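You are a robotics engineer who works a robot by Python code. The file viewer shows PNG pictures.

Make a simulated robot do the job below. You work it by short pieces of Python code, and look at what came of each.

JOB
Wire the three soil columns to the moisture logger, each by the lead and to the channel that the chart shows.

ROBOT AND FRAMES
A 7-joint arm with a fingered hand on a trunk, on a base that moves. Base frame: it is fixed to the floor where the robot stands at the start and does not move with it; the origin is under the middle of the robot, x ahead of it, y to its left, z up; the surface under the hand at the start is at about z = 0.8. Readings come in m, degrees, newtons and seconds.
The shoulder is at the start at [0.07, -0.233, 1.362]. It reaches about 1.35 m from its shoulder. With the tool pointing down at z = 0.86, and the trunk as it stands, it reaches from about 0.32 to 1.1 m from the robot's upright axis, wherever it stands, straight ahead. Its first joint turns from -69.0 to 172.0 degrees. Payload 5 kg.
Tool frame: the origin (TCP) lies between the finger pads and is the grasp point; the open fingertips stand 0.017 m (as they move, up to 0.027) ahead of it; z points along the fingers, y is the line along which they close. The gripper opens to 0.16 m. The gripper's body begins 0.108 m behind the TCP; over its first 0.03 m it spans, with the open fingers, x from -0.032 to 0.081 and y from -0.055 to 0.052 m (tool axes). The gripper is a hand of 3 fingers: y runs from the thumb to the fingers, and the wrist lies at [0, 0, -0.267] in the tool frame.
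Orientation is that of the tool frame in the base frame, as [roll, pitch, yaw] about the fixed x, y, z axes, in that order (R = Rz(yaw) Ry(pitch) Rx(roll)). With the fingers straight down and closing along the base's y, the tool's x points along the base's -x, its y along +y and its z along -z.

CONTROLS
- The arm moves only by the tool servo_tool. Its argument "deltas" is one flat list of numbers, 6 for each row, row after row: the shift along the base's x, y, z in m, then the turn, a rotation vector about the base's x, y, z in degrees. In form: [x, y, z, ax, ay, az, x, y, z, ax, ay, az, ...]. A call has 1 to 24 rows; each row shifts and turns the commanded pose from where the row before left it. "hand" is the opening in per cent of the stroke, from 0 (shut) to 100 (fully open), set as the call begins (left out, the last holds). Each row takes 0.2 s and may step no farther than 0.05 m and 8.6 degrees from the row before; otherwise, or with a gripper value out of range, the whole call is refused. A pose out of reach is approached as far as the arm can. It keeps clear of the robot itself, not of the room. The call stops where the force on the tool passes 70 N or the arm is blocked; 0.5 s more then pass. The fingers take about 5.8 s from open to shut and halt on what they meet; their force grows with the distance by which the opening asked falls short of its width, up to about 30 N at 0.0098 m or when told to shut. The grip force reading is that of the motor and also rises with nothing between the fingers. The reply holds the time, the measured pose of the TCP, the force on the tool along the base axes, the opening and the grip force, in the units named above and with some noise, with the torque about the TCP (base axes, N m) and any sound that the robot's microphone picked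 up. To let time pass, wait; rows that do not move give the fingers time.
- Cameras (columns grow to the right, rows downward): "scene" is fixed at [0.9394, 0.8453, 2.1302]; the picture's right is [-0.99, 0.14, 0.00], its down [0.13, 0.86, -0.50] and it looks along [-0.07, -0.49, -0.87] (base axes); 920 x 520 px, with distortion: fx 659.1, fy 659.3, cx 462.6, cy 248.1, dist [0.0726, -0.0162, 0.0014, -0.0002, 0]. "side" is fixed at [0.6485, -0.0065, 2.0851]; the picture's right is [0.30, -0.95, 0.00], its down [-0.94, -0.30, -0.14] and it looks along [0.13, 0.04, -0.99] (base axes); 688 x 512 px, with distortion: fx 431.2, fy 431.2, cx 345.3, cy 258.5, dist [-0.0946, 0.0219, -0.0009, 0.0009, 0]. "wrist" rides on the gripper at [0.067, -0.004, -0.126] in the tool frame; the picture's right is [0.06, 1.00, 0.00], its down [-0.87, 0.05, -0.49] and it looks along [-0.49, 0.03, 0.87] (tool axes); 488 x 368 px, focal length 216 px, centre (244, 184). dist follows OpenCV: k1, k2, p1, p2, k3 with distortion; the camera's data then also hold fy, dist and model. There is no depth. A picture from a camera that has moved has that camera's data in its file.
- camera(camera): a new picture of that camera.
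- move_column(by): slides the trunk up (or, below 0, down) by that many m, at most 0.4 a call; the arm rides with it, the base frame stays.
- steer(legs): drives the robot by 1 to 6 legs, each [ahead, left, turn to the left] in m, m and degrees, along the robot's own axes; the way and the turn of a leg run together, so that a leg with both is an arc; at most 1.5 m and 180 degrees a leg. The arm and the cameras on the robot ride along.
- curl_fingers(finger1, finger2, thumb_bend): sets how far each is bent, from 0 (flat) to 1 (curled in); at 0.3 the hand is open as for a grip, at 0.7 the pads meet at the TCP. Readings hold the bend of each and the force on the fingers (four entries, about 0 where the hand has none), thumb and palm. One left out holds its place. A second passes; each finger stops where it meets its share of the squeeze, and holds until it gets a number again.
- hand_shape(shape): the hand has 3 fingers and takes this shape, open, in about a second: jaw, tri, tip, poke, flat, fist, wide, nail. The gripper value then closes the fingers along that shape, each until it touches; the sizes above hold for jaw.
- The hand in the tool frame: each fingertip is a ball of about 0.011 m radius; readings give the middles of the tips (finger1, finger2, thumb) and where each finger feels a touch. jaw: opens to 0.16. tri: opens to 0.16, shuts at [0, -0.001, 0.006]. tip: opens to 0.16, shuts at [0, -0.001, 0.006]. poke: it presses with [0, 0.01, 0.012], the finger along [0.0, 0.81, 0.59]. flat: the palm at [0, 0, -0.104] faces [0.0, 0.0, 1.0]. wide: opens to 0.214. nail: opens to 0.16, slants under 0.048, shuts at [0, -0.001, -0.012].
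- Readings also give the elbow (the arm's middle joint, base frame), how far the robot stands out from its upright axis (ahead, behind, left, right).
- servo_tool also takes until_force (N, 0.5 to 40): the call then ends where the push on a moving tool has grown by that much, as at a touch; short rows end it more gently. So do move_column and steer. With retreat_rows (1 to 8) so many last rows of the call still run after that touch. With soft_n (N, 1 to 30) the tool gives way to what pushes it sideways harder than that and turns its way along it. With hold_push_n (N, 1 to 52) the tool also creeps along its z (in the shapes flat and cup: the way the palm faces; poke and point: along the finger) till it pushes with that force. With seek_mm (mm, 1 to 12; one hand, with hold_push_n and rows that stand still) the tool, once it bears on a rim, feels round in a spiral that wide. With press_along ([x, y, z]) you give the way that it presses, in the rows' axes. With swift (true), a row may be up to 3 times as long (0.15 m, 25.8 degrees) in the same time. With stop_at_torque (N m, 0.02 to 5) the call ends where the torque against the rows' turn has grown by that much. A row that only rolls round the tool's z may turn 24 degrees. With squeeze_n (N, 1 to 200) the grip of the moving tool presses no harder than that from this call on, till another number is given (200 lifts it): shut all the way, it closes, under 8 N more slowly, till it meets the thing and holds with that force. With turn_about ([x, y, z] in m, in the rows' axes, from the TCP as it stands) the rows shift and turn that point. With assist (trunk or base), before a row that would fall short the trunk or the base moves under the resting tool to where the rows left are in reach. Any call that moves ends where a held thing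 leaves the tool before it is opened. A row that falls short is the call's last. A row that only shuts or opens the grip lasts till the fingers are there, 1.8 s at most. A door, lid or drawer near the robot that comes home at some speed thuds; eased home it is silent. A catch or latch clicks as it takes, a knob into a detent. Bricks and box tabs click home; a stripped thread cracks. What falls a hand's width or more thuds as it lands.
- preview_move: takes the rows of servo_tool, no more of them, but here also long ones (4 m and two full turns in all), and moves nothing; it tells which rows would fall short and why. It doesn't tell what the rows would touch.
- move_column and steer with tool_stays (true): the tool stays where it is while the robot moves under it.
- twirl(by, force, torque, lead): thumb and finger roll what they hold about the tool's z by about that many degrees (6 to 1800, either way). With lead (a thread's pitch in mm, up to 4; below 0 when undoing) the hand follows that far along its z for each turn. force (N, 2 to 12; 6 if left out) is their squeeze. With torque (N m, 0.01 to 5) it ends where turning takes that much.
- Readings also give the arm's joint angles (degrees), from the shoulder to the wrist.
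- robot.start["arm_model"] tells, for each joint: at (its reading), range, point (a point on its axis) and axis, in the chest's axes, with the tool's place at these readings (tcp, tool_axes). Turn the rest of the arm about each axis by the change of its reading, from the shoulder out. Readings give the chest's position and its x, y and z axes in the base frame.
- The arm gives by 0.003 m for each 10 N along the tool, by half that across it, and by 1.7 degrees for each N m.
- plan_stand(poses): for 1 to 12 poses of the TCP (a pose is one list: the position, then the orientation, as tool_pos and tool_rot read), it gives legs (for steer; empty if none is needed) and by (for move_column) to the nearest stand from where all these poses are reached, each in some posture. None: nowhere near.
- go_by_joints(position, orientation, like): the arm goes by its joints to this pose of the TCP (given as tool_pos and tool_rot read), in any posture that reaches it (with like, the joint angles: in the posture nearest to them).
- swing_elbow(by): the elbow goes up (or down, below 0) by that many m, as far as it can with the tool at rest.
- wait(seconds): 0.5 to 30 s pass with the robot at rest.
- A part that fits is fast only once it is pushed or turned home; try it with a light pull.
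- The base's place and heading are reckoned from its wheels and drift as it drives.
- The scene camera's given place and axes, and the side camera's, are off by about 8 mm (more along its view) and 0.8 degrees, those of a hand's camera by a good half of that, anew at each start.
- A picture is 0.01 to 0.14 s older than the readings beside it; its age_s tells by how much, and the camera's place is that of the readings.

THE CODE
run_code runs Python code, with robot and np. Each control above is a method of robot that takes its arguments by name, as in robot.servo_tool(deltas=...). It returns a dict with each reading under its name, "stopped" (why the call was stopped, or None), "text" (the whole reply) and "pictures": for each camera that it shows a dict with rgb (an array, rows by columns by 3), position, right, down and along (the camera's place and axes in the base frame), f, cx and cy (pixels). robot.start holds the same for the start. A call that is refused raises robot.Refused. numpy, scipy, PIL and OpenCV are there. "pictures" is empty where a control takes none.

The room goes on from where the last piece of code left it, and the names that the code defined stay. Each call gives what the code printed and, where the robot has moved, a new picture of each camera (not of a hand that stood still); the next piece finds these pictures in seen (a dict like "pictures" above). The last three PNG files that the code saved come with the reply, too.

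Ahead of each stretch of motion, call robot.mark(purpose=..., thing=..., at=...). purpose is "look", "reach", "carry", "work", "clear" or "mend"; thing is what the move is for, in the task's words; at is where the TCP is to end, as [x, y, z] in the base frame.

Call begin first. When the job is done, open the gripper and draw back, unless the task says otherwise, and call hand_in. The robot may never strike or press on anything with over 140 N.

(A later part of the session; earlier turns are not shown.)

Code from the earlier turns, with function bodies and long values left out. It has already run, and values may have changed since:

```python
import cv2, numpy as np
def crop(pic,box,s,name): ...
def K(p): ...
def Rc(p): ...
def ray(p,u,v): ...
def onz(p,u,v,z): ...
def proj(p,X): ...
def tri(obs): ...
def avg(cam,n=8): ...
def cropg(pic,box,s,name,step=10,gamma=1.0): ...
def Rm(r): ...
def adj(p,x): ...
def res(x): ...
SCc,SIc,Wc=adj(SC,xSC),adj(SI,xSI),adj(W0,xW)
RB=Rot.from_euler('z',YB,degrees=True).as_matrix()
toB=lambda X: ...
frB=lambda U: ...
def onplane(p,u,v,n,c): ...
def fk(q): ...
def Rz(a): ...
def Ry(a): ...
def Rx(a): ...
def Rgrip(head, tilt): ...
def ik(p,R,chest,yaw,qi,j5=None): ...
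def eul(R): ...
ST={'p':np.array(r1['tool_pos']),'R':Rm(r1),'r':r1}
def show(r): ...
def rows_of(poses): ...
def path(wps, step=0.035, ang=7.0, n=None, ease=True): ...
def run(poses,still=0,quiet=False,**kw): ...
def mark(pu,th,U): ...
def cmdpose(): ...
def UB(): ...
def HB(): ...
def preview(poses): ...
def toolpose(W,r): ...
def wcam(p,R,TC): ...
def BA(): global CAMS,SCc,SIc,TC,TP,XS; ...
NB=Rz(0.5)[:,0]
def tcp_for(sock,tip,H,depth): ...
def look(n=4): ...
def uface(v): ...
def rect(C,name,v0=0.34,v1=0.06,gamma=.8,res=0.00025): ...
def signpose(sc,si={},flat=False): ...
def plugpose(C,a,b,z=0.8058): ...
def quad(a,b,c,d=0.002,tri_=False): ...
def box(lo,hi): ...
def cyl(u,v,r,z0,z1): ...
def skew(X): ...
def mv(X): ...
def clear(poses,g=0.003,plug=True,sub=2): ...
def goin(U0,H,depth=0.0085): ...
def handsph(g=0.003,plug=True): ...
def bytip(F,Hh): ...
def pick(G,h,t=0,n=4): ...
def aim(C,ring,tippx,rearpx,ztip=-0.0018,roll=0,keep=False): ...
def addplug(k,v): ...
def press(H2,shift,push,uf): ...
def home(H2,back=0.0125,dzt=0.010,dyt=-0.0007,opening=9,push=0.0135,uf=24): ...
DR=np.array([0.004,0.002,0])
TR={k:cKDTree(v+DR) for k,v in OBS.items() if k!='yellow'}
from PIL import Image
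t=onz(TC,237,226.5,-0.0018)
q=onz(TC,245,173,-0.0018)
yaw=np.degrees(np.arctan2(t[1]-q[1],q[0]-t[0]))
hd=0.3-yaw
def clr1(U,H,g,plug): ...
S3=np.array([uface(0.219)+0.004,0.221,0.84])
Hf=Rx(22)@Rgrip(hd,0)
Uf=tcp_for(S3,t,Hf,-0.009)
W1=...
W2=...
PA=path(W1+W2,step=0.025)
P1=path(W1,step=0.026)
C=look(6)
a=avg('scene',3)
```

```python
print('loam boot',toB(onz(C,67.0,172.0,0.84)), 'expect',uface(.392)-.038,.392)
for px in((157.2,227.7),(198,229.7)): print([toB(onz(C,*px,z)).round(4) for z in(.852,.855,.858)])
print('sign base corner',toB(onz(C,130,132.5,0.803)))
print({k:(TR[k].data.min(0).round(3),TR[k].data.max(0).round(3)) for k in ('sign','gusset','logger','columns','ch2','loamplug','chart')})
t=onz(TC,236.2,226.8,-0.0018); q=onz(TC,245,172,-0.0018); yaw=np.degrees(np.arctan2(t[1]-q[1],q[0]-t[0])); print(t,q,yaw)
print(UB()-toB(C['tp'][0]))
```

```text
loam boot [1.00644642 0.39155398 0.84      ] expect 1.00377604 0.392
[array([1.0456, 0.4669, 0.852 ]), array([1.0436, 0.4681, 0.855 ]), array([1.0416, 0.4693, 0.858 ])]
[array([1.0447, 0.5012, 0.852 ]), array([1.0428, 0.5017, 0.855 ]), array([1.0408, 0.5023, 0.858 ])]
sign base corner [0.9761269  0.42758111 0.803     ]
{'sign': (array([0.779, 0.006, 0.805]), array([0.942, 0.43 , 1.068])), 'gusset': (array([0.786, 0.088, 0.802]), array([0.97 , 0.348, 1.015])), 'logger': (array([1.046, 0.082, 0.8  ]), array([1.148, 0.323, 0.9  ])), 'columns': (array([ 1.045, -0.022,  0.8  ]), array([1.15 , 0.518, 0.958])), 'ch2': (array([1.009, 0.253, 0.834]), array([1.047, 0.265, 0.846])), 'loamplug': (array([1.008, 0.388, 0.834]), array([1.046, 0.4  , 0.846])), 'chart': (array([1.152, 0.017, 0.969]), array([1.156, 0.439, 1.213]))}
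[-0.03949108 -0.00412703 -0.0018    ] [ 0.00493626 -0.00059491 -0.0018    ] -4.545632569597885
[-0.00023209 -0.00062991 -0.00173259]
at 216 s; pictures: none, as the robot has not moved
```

```python
def uface(v): return 1.041+(0.4812-v)*0.0087+0.003
hd=0.3-yaw
S3=np.array([uface(0.22),0.2198,0.84]); Hf=Rx(22)@Rgrip(hd,0); Uf=tcp_for(S3,t,Hf,-0.010)+np.array([0,0,-0.001]); print(Uf)
W2=[((0.996,0.50,0.874),Rgrip(2,9)),((0.997,0.40,0.872),Rgrip(2,9)),((0.9975,0.29,0.870),Rx(8)@Rgrip(2.5,8)),((0.9975,0.233,0.863),Rx(18)@Rgrip(4,4)),(Uf,Hf)]
P2=path(W2,step=0.022,ang=3); print(len(P2)); cl=clear(P2,g=0.005); print(cl)
assert min(v[0] for v in cl.values())>0.006
r=run(P2)
C=look(8); cropg(C,(205,145,275,260),8,'a.png',5,.6)
a=avg('scene',3); cropg(a,(300,240,620,520),4,'b.png',20,1.0)
rect(C,'c.png',0.33,0.08)
```

```text
[0.99657427 0.2211069  0.83762192]
18
{'columns': (0.0144, 7, [-0.036, 0.0, -0.002]), 'sandplug': (0.0216, 3, [-0.036, 0.0, -0.002]), 'sign': (0.0111, 5, [0.071, -0.004, -0.137]), 'loamplug': (0.0202, 7, [-0.036, 0.0, -0.002]), 'logger': (0.0111, 10, [-0.036, 0.0, -0.002]), 'gusset': (0.0193, 8, [0.071, -0.004, -0.137]), 'ch2': (0.0094, 17, [-0.015, 0.024, -0.016]), 'ch6': (0.0165, 17, [0.0, -0.064, -0.055])}
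t 220.0 stop None B [0.9966 0.2207 0.8376] head 4.4 tilt -2.0 roll 22.2 F [-0.1 -0.1 -1. ] gap 0.0049 grip 9.8 [3.1, 4.2, 0.0, 0.0, 8.3, 0.0]
   tips [[0.0149, 0.0104, -0.0115], [-0.0155, 0.0119, -0.0118], [0.0, -0.0149, -0.014]] q [95.2, 50.5, -122.3, 85.2, -49.3, 23.9, 30.3] [('touch', [[0.0141, 0.0027, -0.0081], [-0.0138, 0.0043, -0.0089], [-0.0009, -0.0067, -0.011]]), ("joints allow a turn about the tool's z of", [150.0, -210.0])]
at 220 s; pictures: scene, wrist, side, a.png, b.png, c.png
```

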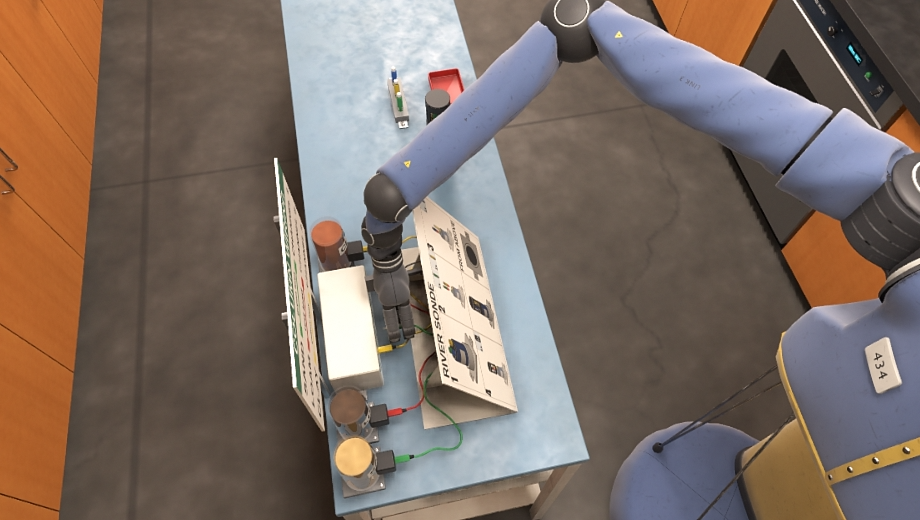

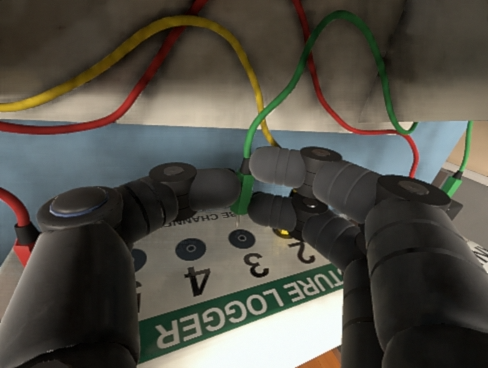

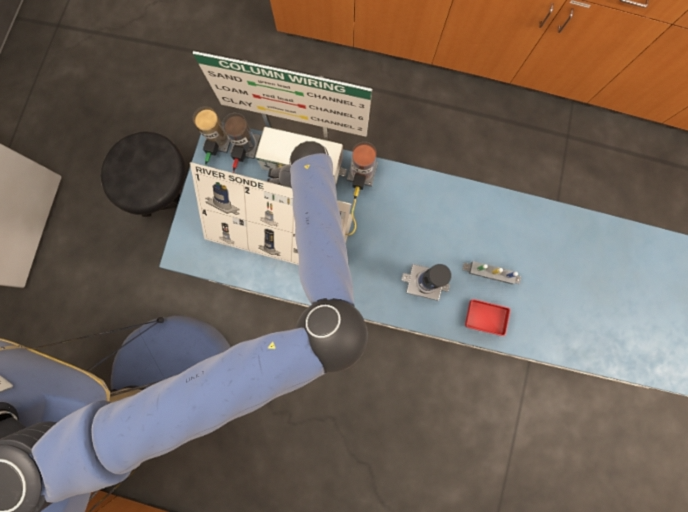

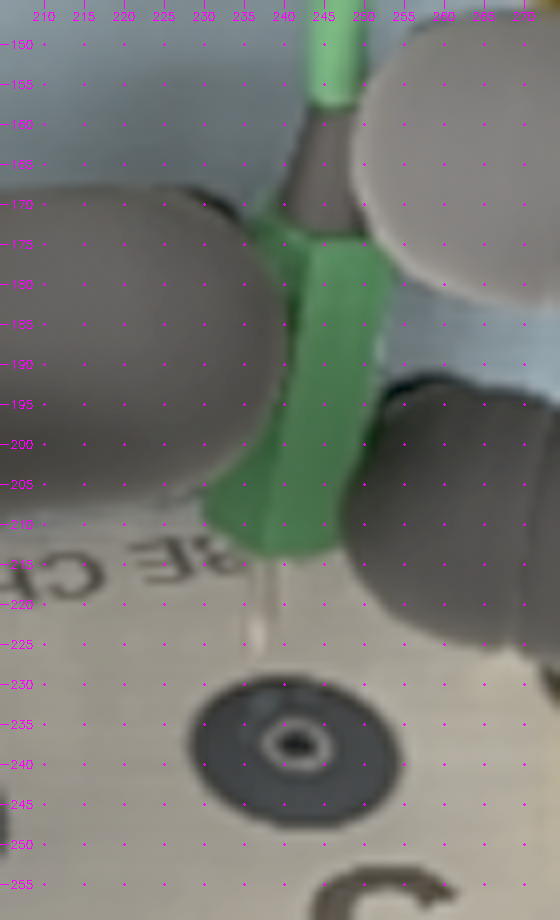

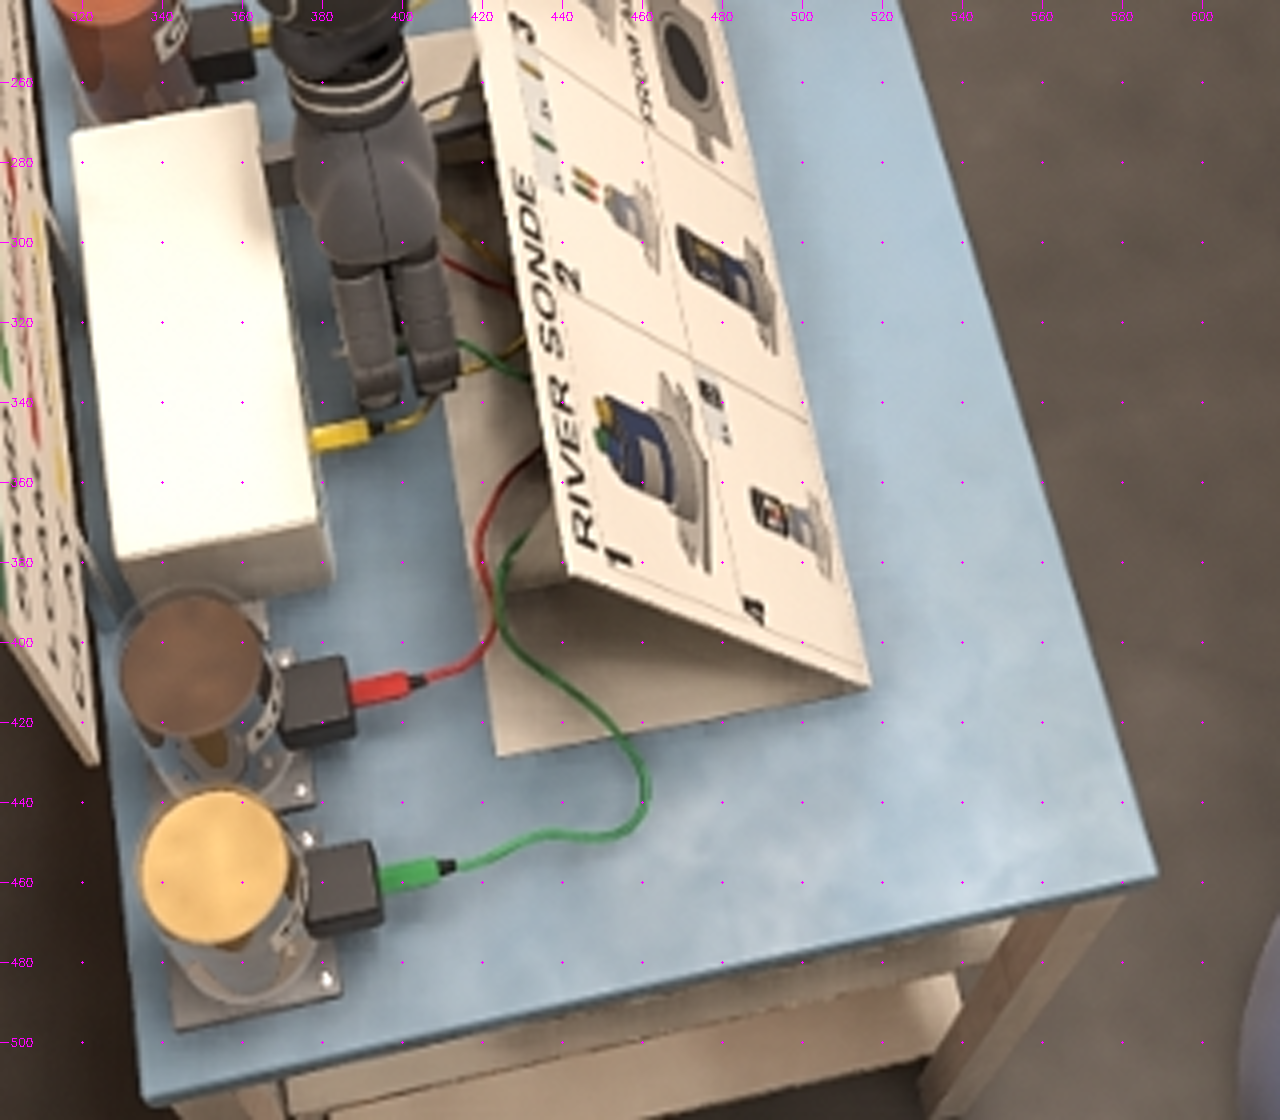

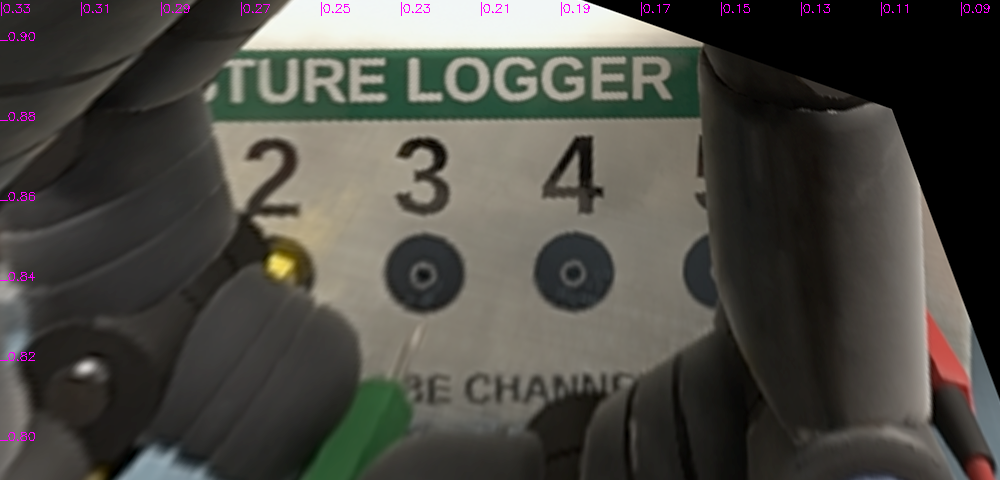

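```python
C1=C
cropg(C,(222,205,262,252),20,'a.png',2,.8)
S_,U0,H,tp,off=aim(C,(241.5,237.6),(236.2,226.6),(245,172),keep=True)
print(S_,UB())
print('ch4',toB(onz(C,190.8,248.6,.84)))
```

```text
socket [1.0476 0.2249 0.84  ] [1.0462 0.2242 0.8413] tip [-0.0393 -0.0041 -0.0018] yaw -4.6 off [-0.0007  0.0001  0.0003] mouth cmd [1.0067 0.2261 0.8394] delta [0.0102 0.005  0.0018]
[1.04690719 0.22451047 0.84062981] [0.99657427 0.2211069  0.83762192]
ch4 [1.04919745 0.18723922 0.84      ]
at 220 s; pictures: a.png
```

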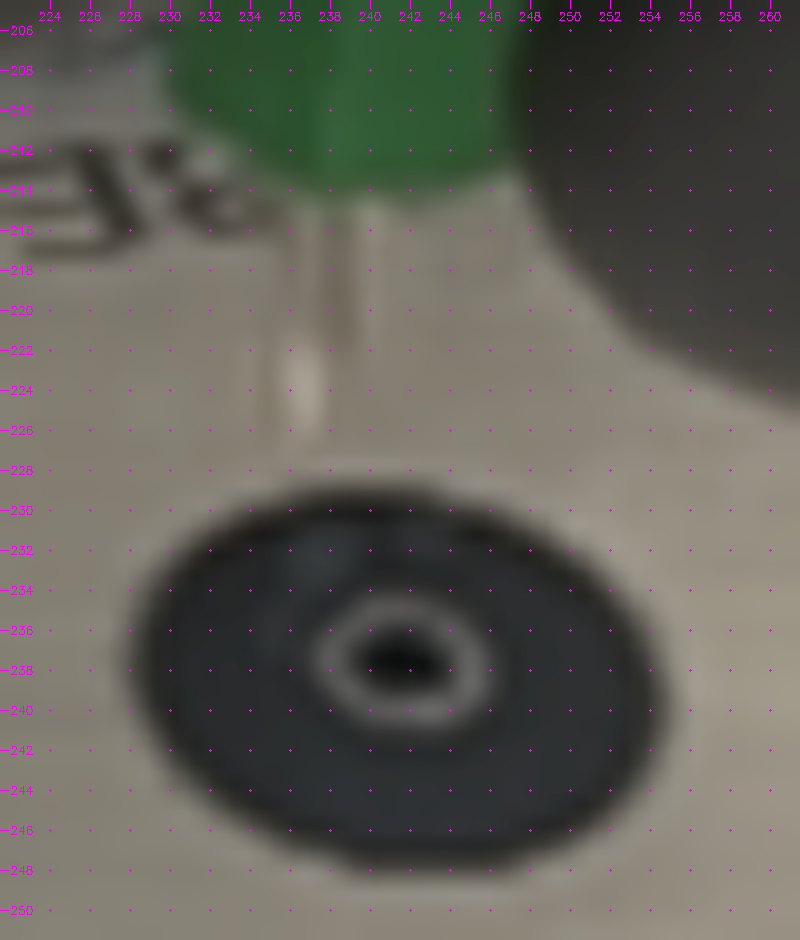

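```python
U0=np.array([1.0075,0.2264,0.8386])
mark('work','green lead, plug into channel 3',U0+NB*0.011)
r=run(path([(U0-NB*0.003,H)],n=2))
C=look(8); cropg(C,(220,205,256,245),22,'a.png',2,.7)
```

```text
t 221.3 stop None B [1.0058 0.2261 0.8391] head 4.3 tilt -1.9 roll 22.3 F [-0.1 -0.5  0. ] gap 0.0049 grip 10.3 [2.9, 4.3, 0.1, 0.1, 8.3, 0.1]
   tips [[0.0149, 0.0104, -0.0115], [-0.0155, 0.0119, -0.0118], [0.0, -0.0149, -0.014]] q [95.7, 49.5, -123.1, 84.5, -48.6, 24.4, 31.1] [('touch', [[0.015, 0.0024, -0.0085], [-0.0137, 0.004, -0.009], [-0.0009, -0.006, -0.0106]]), ("joints allow a turn about the tool's z of", [150.0, -210.0])]
at 221 s; pictures: scene, wrist, side, a.png
```

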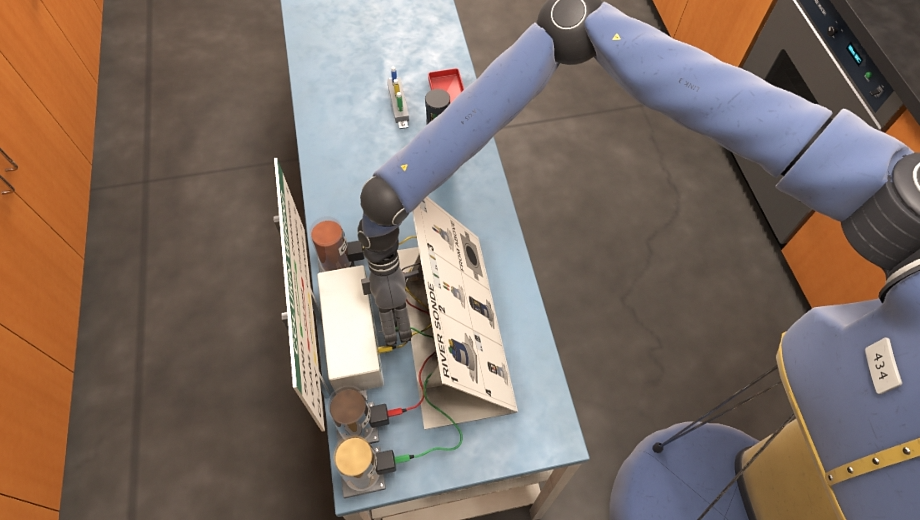

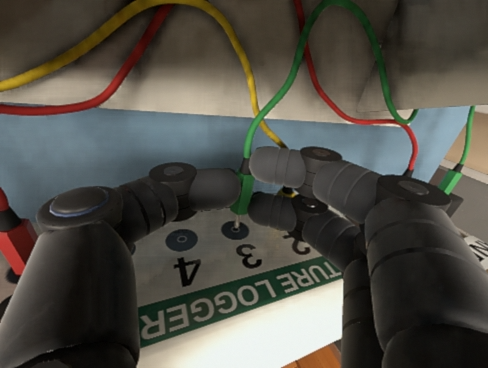

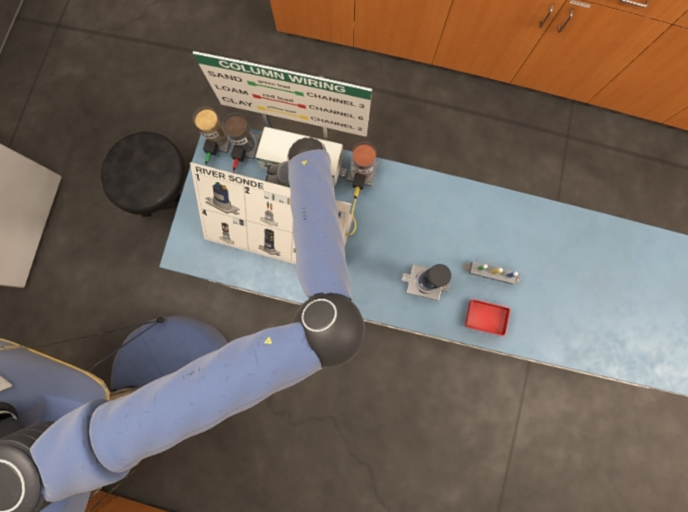

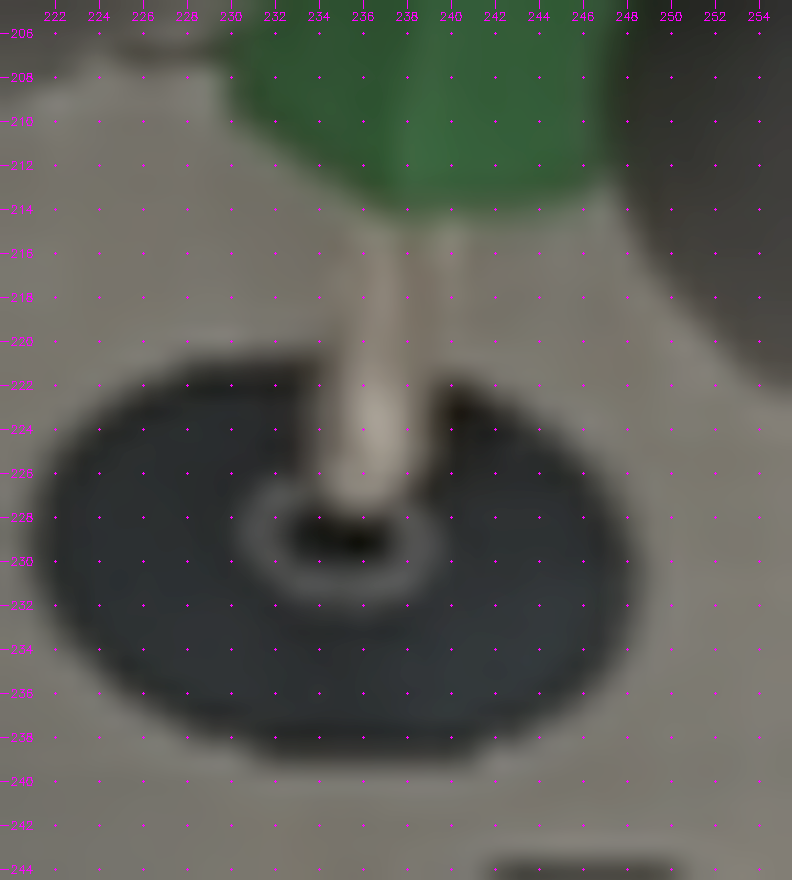

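```python
C2=C
S_,U1,H,tp,off=aim(C,(235.05,229.0),(235.9,226.8),(245,172),keep=True)
print(UB(),toB(C['tp'][0]),NB)
# image direction of travel along NB for the socket
a=toB(onz(C,235.05,229.0,.84))
for d in (0.001,0.002,0.003): print(d,proj(C,frB(np.array([a-NB*d]))))
```

```text
socket [1.0476 0.2241 0.84  ] [1.0462 0.2235 0.8414] tip [-0.0395 -0.0043 -0.0018] yaw -4.8 off [-0.0013  0.0001 -0.0002] mouth cmd [1.0059 0.2257 0.8392] delta [ 0.0014 -0.0007  0.0006]
[1.00450011 0.22637382 0.8386    ] [1.0057619  0.2262553  0.83877892] [0.99996192 0.00872654 0.        ]
0.001 [[235.20718432 227.95517685]]
0.002 [[235.36535776 226.90377882]]
0.003 [[235.52452971 225.84574363]]
at 221 s; pictures: none, as the robot has not moved
```

```python
U=UB()+np.array([0,-0.0004,-0.0001])
r=run([(frB(U+NB*d),RB@H) for d in (0.001,0.003,0.005,0.007,0.009,0.011,0.013,0.0145)],until_force=7)
if r['stopped']: ST['R']=RB@H; ST['p']=cmdpose()
print(UB())
C=look(8); cropg(C,(210,150,275,250),9,'a.png',5,.6)
```

```text
t 223.3 stop stopped in row 7: the force on the tool changed by as much as was asked; the commanded pose now lies on the row's line, as far along as the tool got B [1.0137 0.2265 0.8388] head 4.3 tilt -1.9 roll 22.3 F [ 0.4  0.1 -0.3] gap 0.0037 grip 9.9 [3.3, 3.9, 0.0, 0.0, 8.0, 0.0]
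   tips [[0.0149, 0.0104, -0.0115], [-0.0155, 0.0119, -0.0118], [0.0, -0.0149, -0.014]] q [95.4, 48.8, -122.9, 83.2, -48.8, 25.0, 30.7] [('touch', [[0.012, 0.0025, -0.005], [-0.0148, 0.004, -0.0083], [-0.0038, -0.006, -0.0056]]), ("joints allow a turn about the tool's z of", [150.0, -210.0]), ('stopped in row 7', "the force on the tool changed by as much as was asked; the commanded pose now lies on the row's line, as far along as the tool got")]
[1.01188288 0.22600679 0.83987829]
at 223 s; pictures: scene, wrist, side, a.png
```

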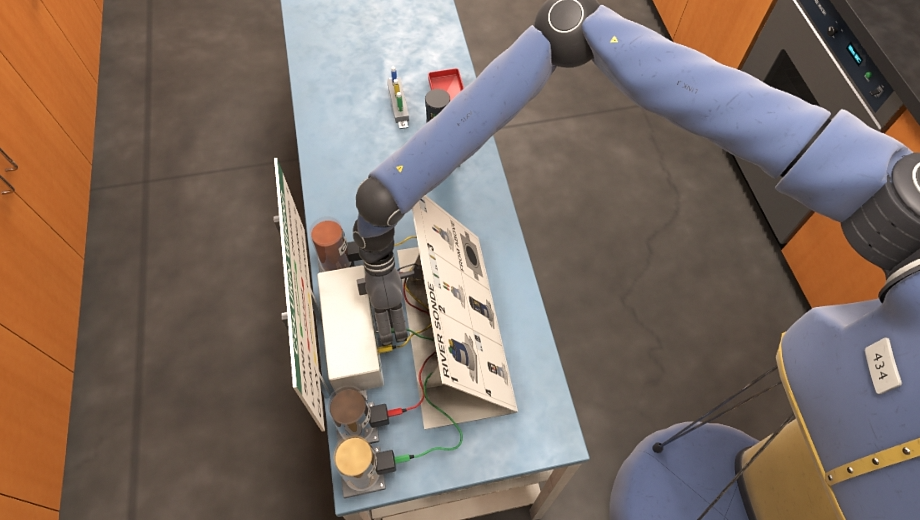

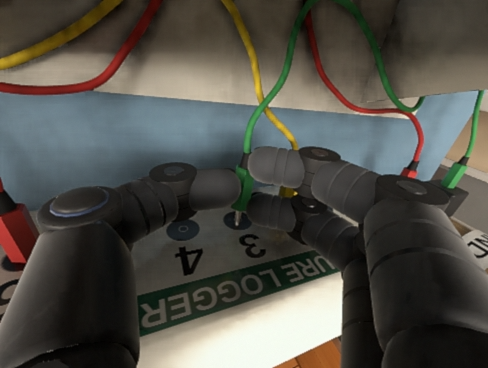

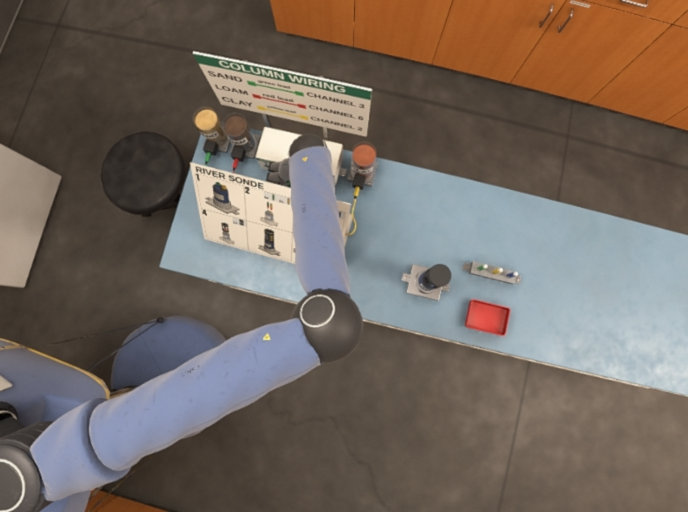

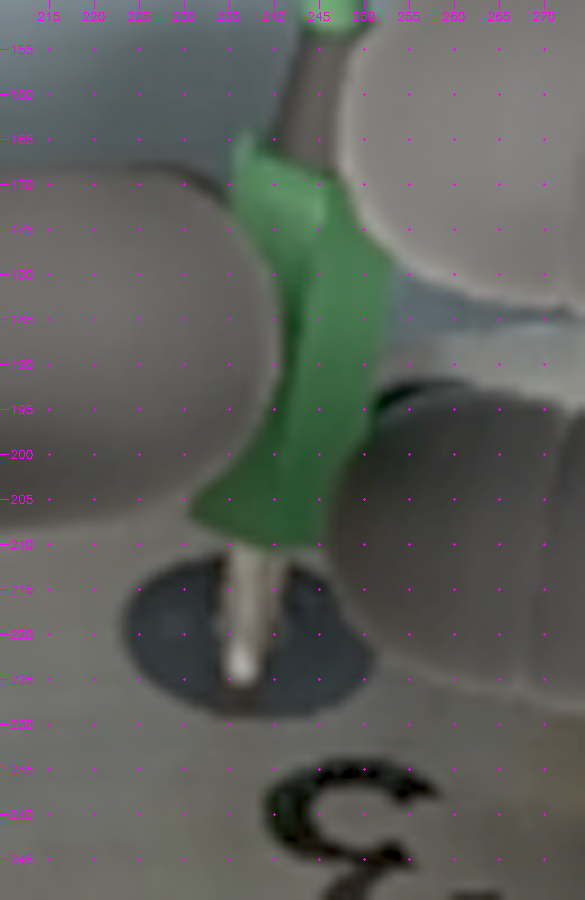

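```python
C3=C=look(14); cropg(C,(218,198,256,238),22,'a.png',2,.6); cropg(C,(226,135,264,185),18,'b.png',2,.7)
a=avg('scene',8); cropg(a,(360,295,440,365),12,'c.png',5,.8)
p,R=C['tp']; print(toB(p),UB())
print(ST['r']['text'])
```

```text
[1.01343542 0.22632746 0.8397033 ] [1.01188288 0.22600679 0.83987829]
clock: 223.3
tool_pos: [0.998, 0.288, 0.8388]
tool_rot: [157.7, 1.9, -172.2]
contact_force: [0.4, 0.1, -0.3]
torque: [-0.02, 0.0, 0.01]
finger_gap: 0.0037
grip_force: 9.9
shape: nail
bend: [0.74, 0.74, 0.86]
finger forces: [3.3, 3.9, 0.0, 0.0, 8.0, 0.0]
fingertips: [[0.0149, 0.0104, -0.0115], [-0.0155, 0.0119, -0.0118], [0.0, -0.0149, -0.014]]
touch: [[0.012, 0.0025, -0.005], [-0.0148, 0.004, -0.0083], [-0.0038, -0.006, -0.0056]]
joint angles: [95.4, 48.8, -122.9, 83.2, -48.8, 25.0, 30.7]
elbow: [0.6323, 0.0239, 1.3784]
joints allow a turn about the tool's z of: [150.0, -210.0]
trunk travel left (down, up): [-0.752, 0.188]
robot x, y, heading: [0.1678, 0.6538, 0.3]
stands out: [0.894, 0.28, 0.28, 0.739]
chest position: [0.1737, 0.6491, 1.3612]
chest axes: [[1.0, 0.0038, -0.0049], [-0.0038, 1.0, 0.005], [0.0049, -0.005, 1.0]]
stopped in row 7: the force on the tool changed by as much as was asked; the commanded pose now lies on the row's line, as far along as the tool got
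at 223 s; pictures: a.png, b.png, c.png
```

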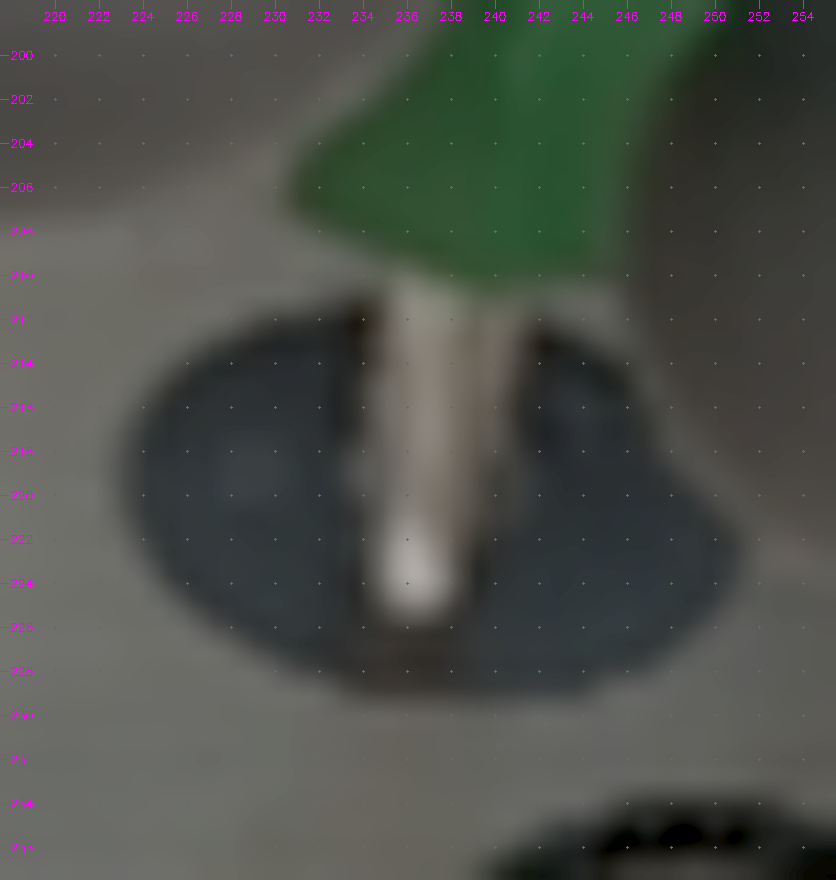

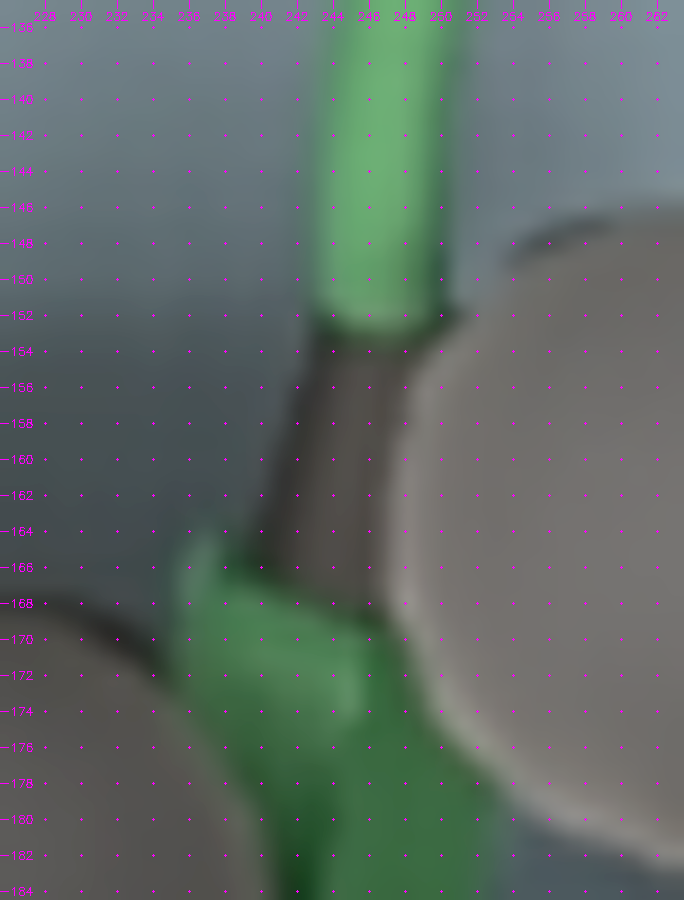

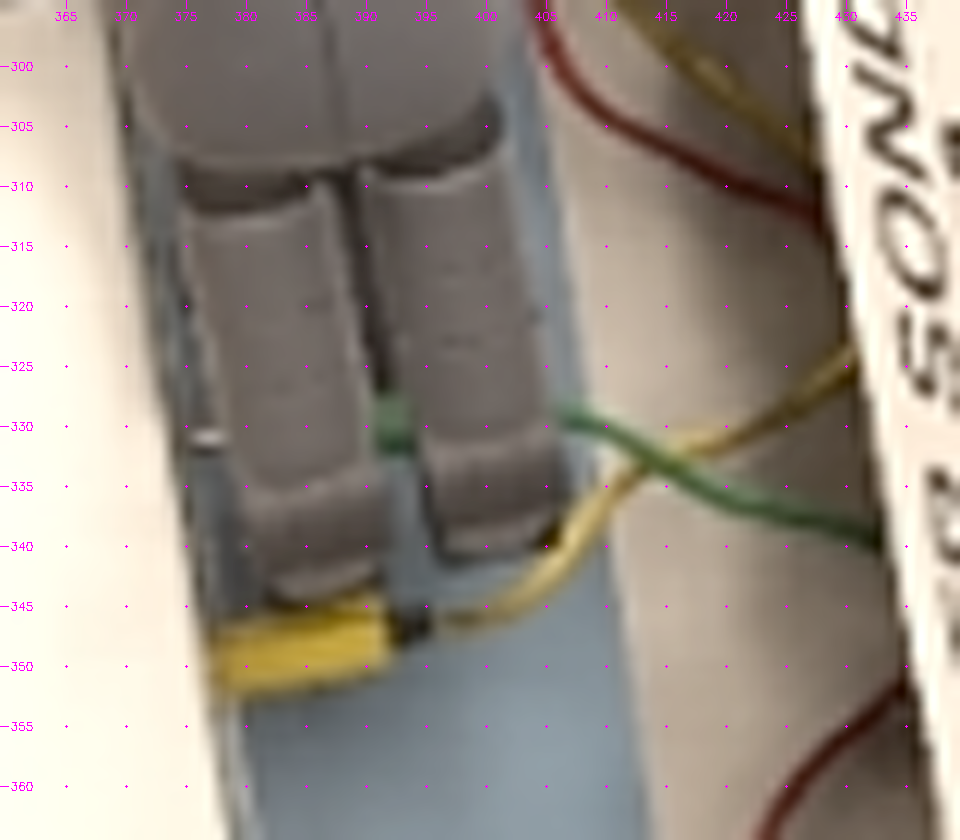

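```python
ring=(237.4,220.1)
S_=toB(onz(C,*ring,0.84)); print('socket',S_)
S_=toB(onplane(C,*ring,RB[:,0],1.0476)); print('socket on face',S_)
T_=toB(onplane(C,236.3,225.0,RB[:,0],1.0476)); print('tip on face',T_,'offset tool axes',H.T@(T_-S_))
p,R=C['tp']; tt=R.T@(frB(T_)-p); print('tip tool',tt)
for z in np.arange(-0.006,0.006,0.001):
    b=onz(TC,246.4,152.0,z); d=tt-b
    X=np.array([p+R@tt,p+R@(tt-d*0.6),p+R@b]); s=proj(SCc,X)
    print('%.3f'%z,b.round(4),'len %.4f pitch %.1f yaw %.1f'%(np.linalg.norm(d),np.degrees(np.arctan2(-d[2],-d[0])),np.degrees(np.arctan2(d[1],-d[0]))),s.round(1).tolist(),'slope %.3f'%((s[2,1]-s[0,1])/(s[2,0]-s[0,0])))
s=proj(SCc,frB(np.array([[1.0473,0.2615,.84],[1.0093,0.2612,.84]]))); print(s,(s[1,1]-s[0,1])/(s[1,0]-s[0,0]))
# earlier state
for zt in (-0.0018,-0.003,-0.004,-0.005):
    a=onz(TC,235.9,226.8,zt)
    print(zt,[(z,round(np.linalg.norm(a-onz(TC,246.2,156.8,z)),4)) for z in(-.004,-.003,-.002,-.001,0)])
```

```text
socket [1.04793891 0.22544766 0.84      ]
socket on face [1.0476     0.22525819 0.84037391]
tip on face [1.0476     0.22262326 0.84513292] offset tool axes [ 5.57766874e-05 -6.57942156e-04 -5.39953902e-03]
tip tool [-0.03395209 -0.0041625  -0.00635208]
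-0.006 [ 0.0198 -0.0008 -0.006 ] len 0.0538 pitch 0.4 yaw -3.6 [[373.5, 334.8], [388.7, 331.9], [398.9, 330.0]] slope -0.189
-0.005 [ 0.0194 -0.0007 -0.005 ] len 0.0535 pitch 1.5 yaw -3.7 [[373.5, 334.8], [388.7, 332.2], [398.7, 330.4]] slope -0.175
-0.004 [ 0.019  -0.0007 -0.004 ] len 0.0531 pitch 2.5 yaw -3.8 [[373.5, 334.8], [388.6, 332.4], [398.6, 330.8]] slope -0.160
-0.003 [ 0.0186 -0.0007 -0.003 ] len 0.0528 pitch 3.6 yaw -3.8 [[373.5, 334.8], [388.5, 332.6], [398.5, 331.2]] slope -0.145
-0.002 [ 0.0182 -0.0006 -0.002 ] len 0.0525 pitch 4.8 yaw -3.9 [[373.5, 334.8], [388.5, 332.9], [398.4, 331.6]] slope -0.130
-0.001 [ 0.0179 -0.0006 -0.001 ] len 0.0522 pitch 5.9 yaw -4.0 [[373.5, 334.8], [388.4, 333.1], [398.3, 332.0]] slope -0.115
0.000 [ 0.0175 -0.0005  0.    ] len 0.0519 pitch 7.0 yaw -4.0 [[373.5, 334.8], [388.3, 333.3], [398.2, 332.4]] slope -0.100
0.001 [ 0.0171 -0.0005  0.001 ] len 0.0517 pitch 8.2 yaw -4.1 [[373.5, 334.8], [388.3, 333.6], [398.0, 332.7]] slope -0.085
0.002 [ 0.0167 -0.0005  0.002 ] len 0.0515 pitch 9.4 yaw -4.2 [[373.5, 334.8], [388.2, 333.8], [397.9, 333.1]] slope -0.069
0.003 [ 0.0163 -0.0004  0.003 ] len 0.0513 pitch 10.5 yaw -4.2 [[373.5, 334.8], [388.1, 334.0], [397.8, 333.5]] slope -0.054
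0.004 [ 0.0159 -0.0004  0.004 ] len 0.0511 pitch 11.7 yaw -4.3 [[373.5, 334.8], [388.1, 334.3], [397.7, 333.9]] slope -0.038
0.005 [ 0.0155 -0.0004  0.005 ] len 0.0509 pitch 12.9 yaw -4.4 [[373.5, 334.8], [388.0, 334.5], [397.6, 334.3]] slope -0.022
[[376.23704796 352.94922068]
 [394.38832608 349.44317443]] -0.19315698994427147
-0.0018 [(-0.004, np.float64(0.0557)), (-0.003, np.float64(0.0552)), (-0.002, np.float64(0.0548)), (-0.001, np.float64(0.0544)), (0, np.float64(0.054))]
-0.003 [(-0.004, np.float64(0.0546)), (-0.003, np.float64(0.0542)), (-0.002, np.float64(0.0538)), (-0.001, np.float64(0.0534)), (0, np.float64(0.0531))]
-0.004 [(-0.004, np.float64(0.0538)), (-0.003, np.float64(0.0534)), (-0.002, np.float64(0.053)), (-0.001, np.float64(0.0526)), (0, np.float64(0.0523))]
-0.005 [(-0.004, np.float64(0.0529)), (-0.003, np.float64(0.0525)), (-0.002, np.float64(0.0522)), (-0.001, np.float64(0.0518)), (0, np.float64(0.0515))]
at 223 s; pictures: none, as the robot has not moved
```

```python
ST['p']=frB(np.array([1.0128,0.22605,0.8385])); U=UB(); H0=H.copy()
Ha=Rx(22)@Rgrip(4.5,3); Hb=Rx(22)@Rgrip(4.5,0)
OFF=U-(T_-H0@tt)
def at(depth,Hh,tip,d=(0,0,0)): return S_+NB*depth-Hh@np.array(tip)+OFF+Hh@np.array(d)
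mark('mend','green lead, plug into channel 3',at(0.003,Ha,tt))
Ps=[(frB(U-NB*0.0013),RB@H0)]+[(frB(at(-0.0018,Rx(22)@Rgrip(4.6,2),tt,(0,0,-0.002))),RB@Rx(22)@Rgrip(4.6,2)),(frB(at(-0.0012,Ha,tt,(0,0,0.0002))),RB@Ha)]
print([toB(x[0]).round(4) for x in Ps],clear(Ps,g=0.005,plug=False))
r=run(Ps)
C=look(10); cropg(C,(218,200,256,240),22,'a.png',2,.6)
```

```text
[array([1.0115, 0.226 , 0.8385]), array([1.0109, 0.2276, 0.8367]), array([1.0113, 0.2282, 0.8353])] {'sign': (0.0363, 0, [0.0, 0.0, -0.267]), 'logger': (0.008, 2, [-0.015, 0.054, -0.046]), 'ch6': (0.0199, 0, [0.0, -0.064, -0.055]), 'ch2': (0.0025, 2, [-0.015, 0.024, -0.016])}
t 224.3 stop None B [1.0119 0.2273 0.8361] head 4.9 tilt 0.9 roll 22.1 F [ 0.6 -0.7  0.1] gap 0.0037 grip 10.0 [3.4, 3.9, 0.1, 0.0, 8.3, 0.0]
   tips [[0.0149, 0.0104, -0.0115], [-0.0155, 0.0119, -0.0118], [0.0, -0.0149, -0.014]] q [95.4, 47.0, -123.5, 81.1, -50.9, 27.4, 30.1] [('touch', [[0.0119, 0.0028, -0.0052], [-0.0146, 0.0037, -0.0087], [-0.0043, -0.0064, -0.006]]), ("joints allow a turn about the tool's z of", [150.0, -210.0])]
at 224 s; pictures: scene, wrist, side, a.png
```

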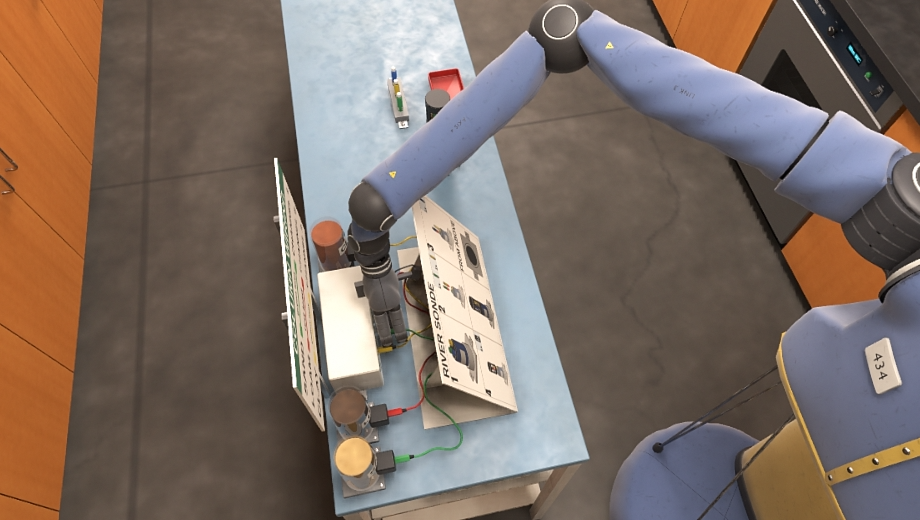

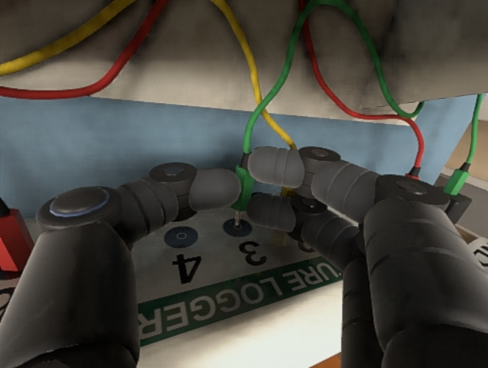

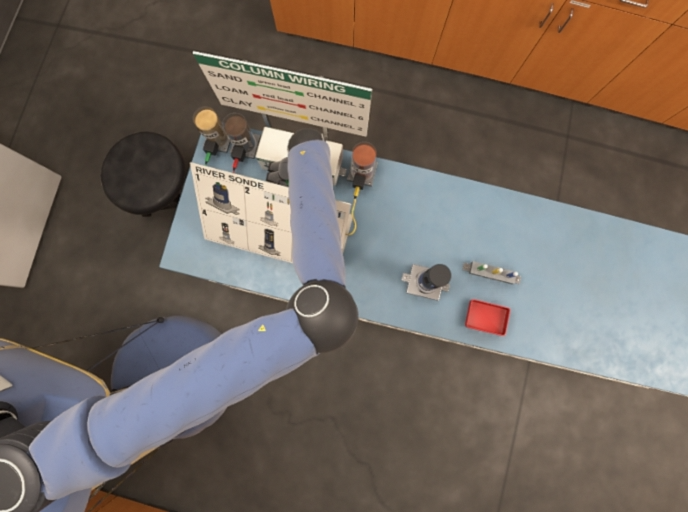

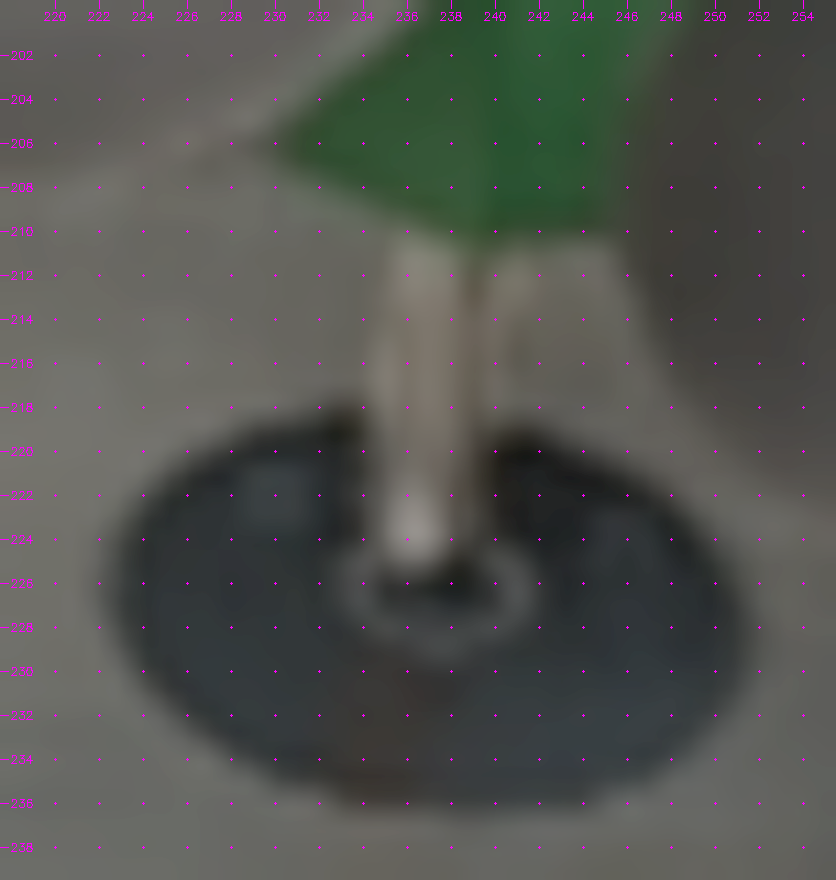

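```python
dd=np.array([0,0.0008,0.0003])
mark('work','green lead, plug into channel 3',at(0.008,Hb,tt))
Ps=[(frB(at(d,Ha,tt,dd)),RB@Ha) for d in(-0.0008,0.0002,0.0012,0.0022,0.0032)]
r=run(Ps,until_force=3)
if r['stopped']: ST['R']=RB@Ha; ST['p']=cmdpose()
print(UB())
C=look(10); cropg(C,(218,200,256,240),22,'a.png',2,.6)
```

```text
t 225.5 stop None B [1.0151 0.2275 0.835 ] head 5.0 tilt 0.8 roll 22.1 F [ 0.4 -0.  -0.1] gap 0.0037 grip 10.1 [3.4, 4.1, 0.0, 0.0, 8.3, 0.1]
   tips [[0.0149, 0.0104, -0.0115], [-0.0155, 0.0119, -0.0118], [0.0, -0.0149, -0.014]] q [95.2, 46.6, -123.4, 80.6, -51.0, 27.6, 30.0] [('touch', [[0.011, 0.0035, -0.0045], [-0.0156, 0.0046, -0.0068], [-0.0039, -0.0063, -0.0062]]), ("joints allow a turn about the tool's z of", [150.0, -210.0])]
[1.01564477 0.22906486 0.83548595]
at 226 s; pictures: scene, wrist, side, a.png
```

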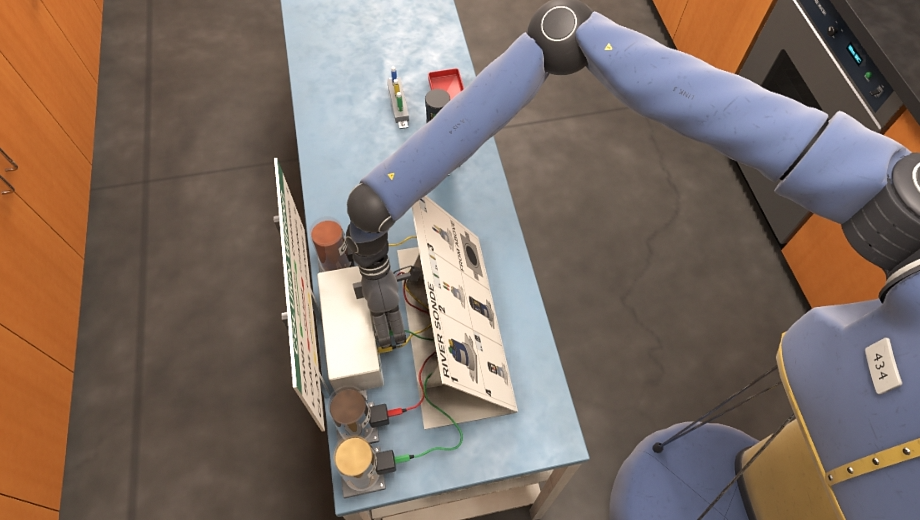

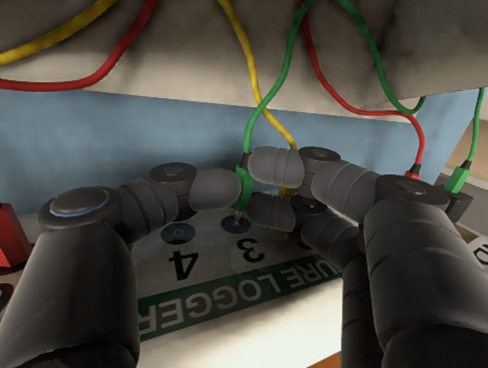

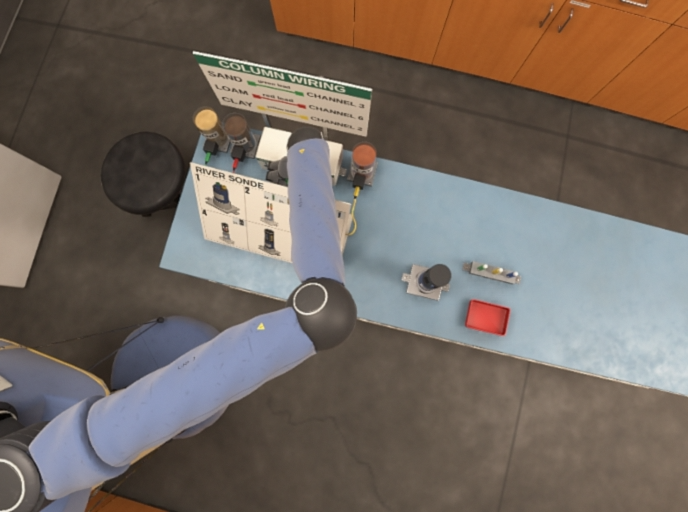

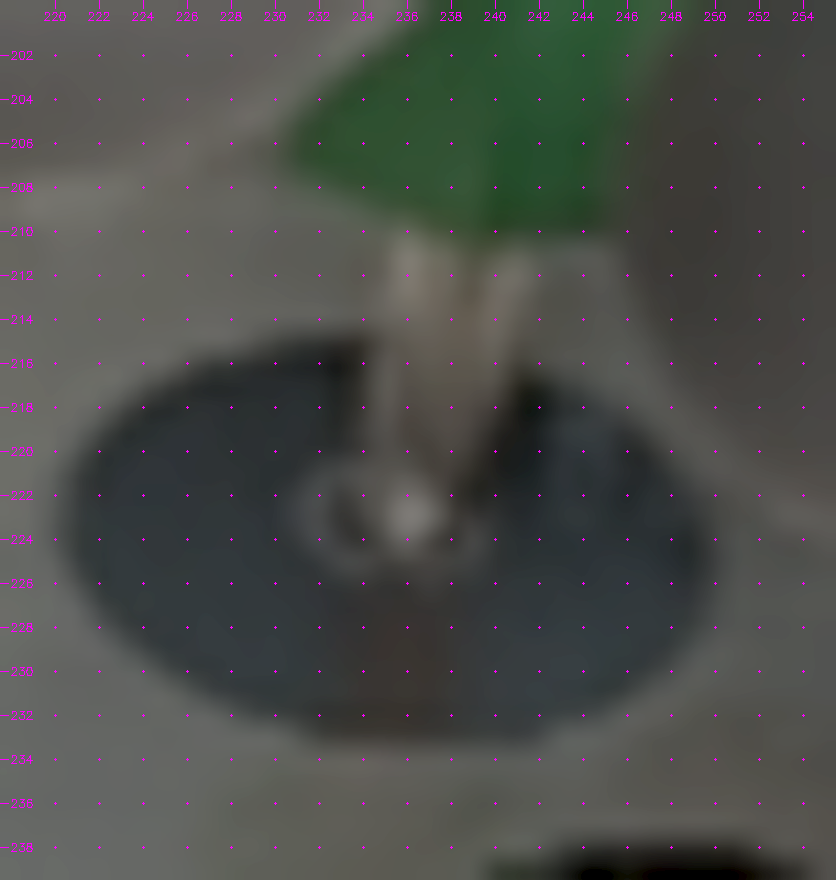

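```python
dd=np.array([0,0.0001,0.0004])
Hm=Rx(22)@Rgrip(4.5,2)
Ps=[(frB(at(d,Hh,tt,dd)),RB@Hh) for d,Hh in((0.004,Ha),(0.005,Ha),(0.006,Hm))]
print(clear(Ps,g=0.005,plug=False))
r=run(Ps,until_force=3.5)
if r['stopped']: ST['R']=RB@Ha; ST['p']=cmdpose()
print(UB())
C=look(10); cropg(C,(218,198,256,238),22,'a.png',2,.6)
```

```text
{'sign': (0.0465, 0, [0.071, -0.004, -0.137]), 'logger': (0.0015, 2, [-0.015, 0.054, -0.046]), 'ch6': (0.0204, 2, [0.0, -0.064, -0.055]), 'ch2': (0.0019, 2, [-0.015, 0.024, -0.016])}
t 226.6 stop None B [1.0174 0.2287 0.8339] head 5.0 tilt -0.2 roll 22.2 F [-1.8 -0.1 -1.1] gap 0.0038 grip 9.7 [3.9, 3.6, 0.0, 0.0, 8.7, 0.1]
   tips [[0.0149, 0.0104, -0.0115], [-0.0157, 0.0112, -0.0125], [0.0, -0.0149, -0.014]] q [95.0, 47.1, -123.0, 80.9, -50.2, 27.0, 29.9] [('touch', [[0.0125, 0.0029, -0.0045], [-0.0151, 0.0025, -0.0083], [-0.0039, -0.0054, -0.0057]]), ("joints allow a turn about the tool's z of", [150.0, -210.0])]
[1.01858597 0.22870967 0.83458082]
at 227 s; pictures: scene, wrist, side, a.png
```

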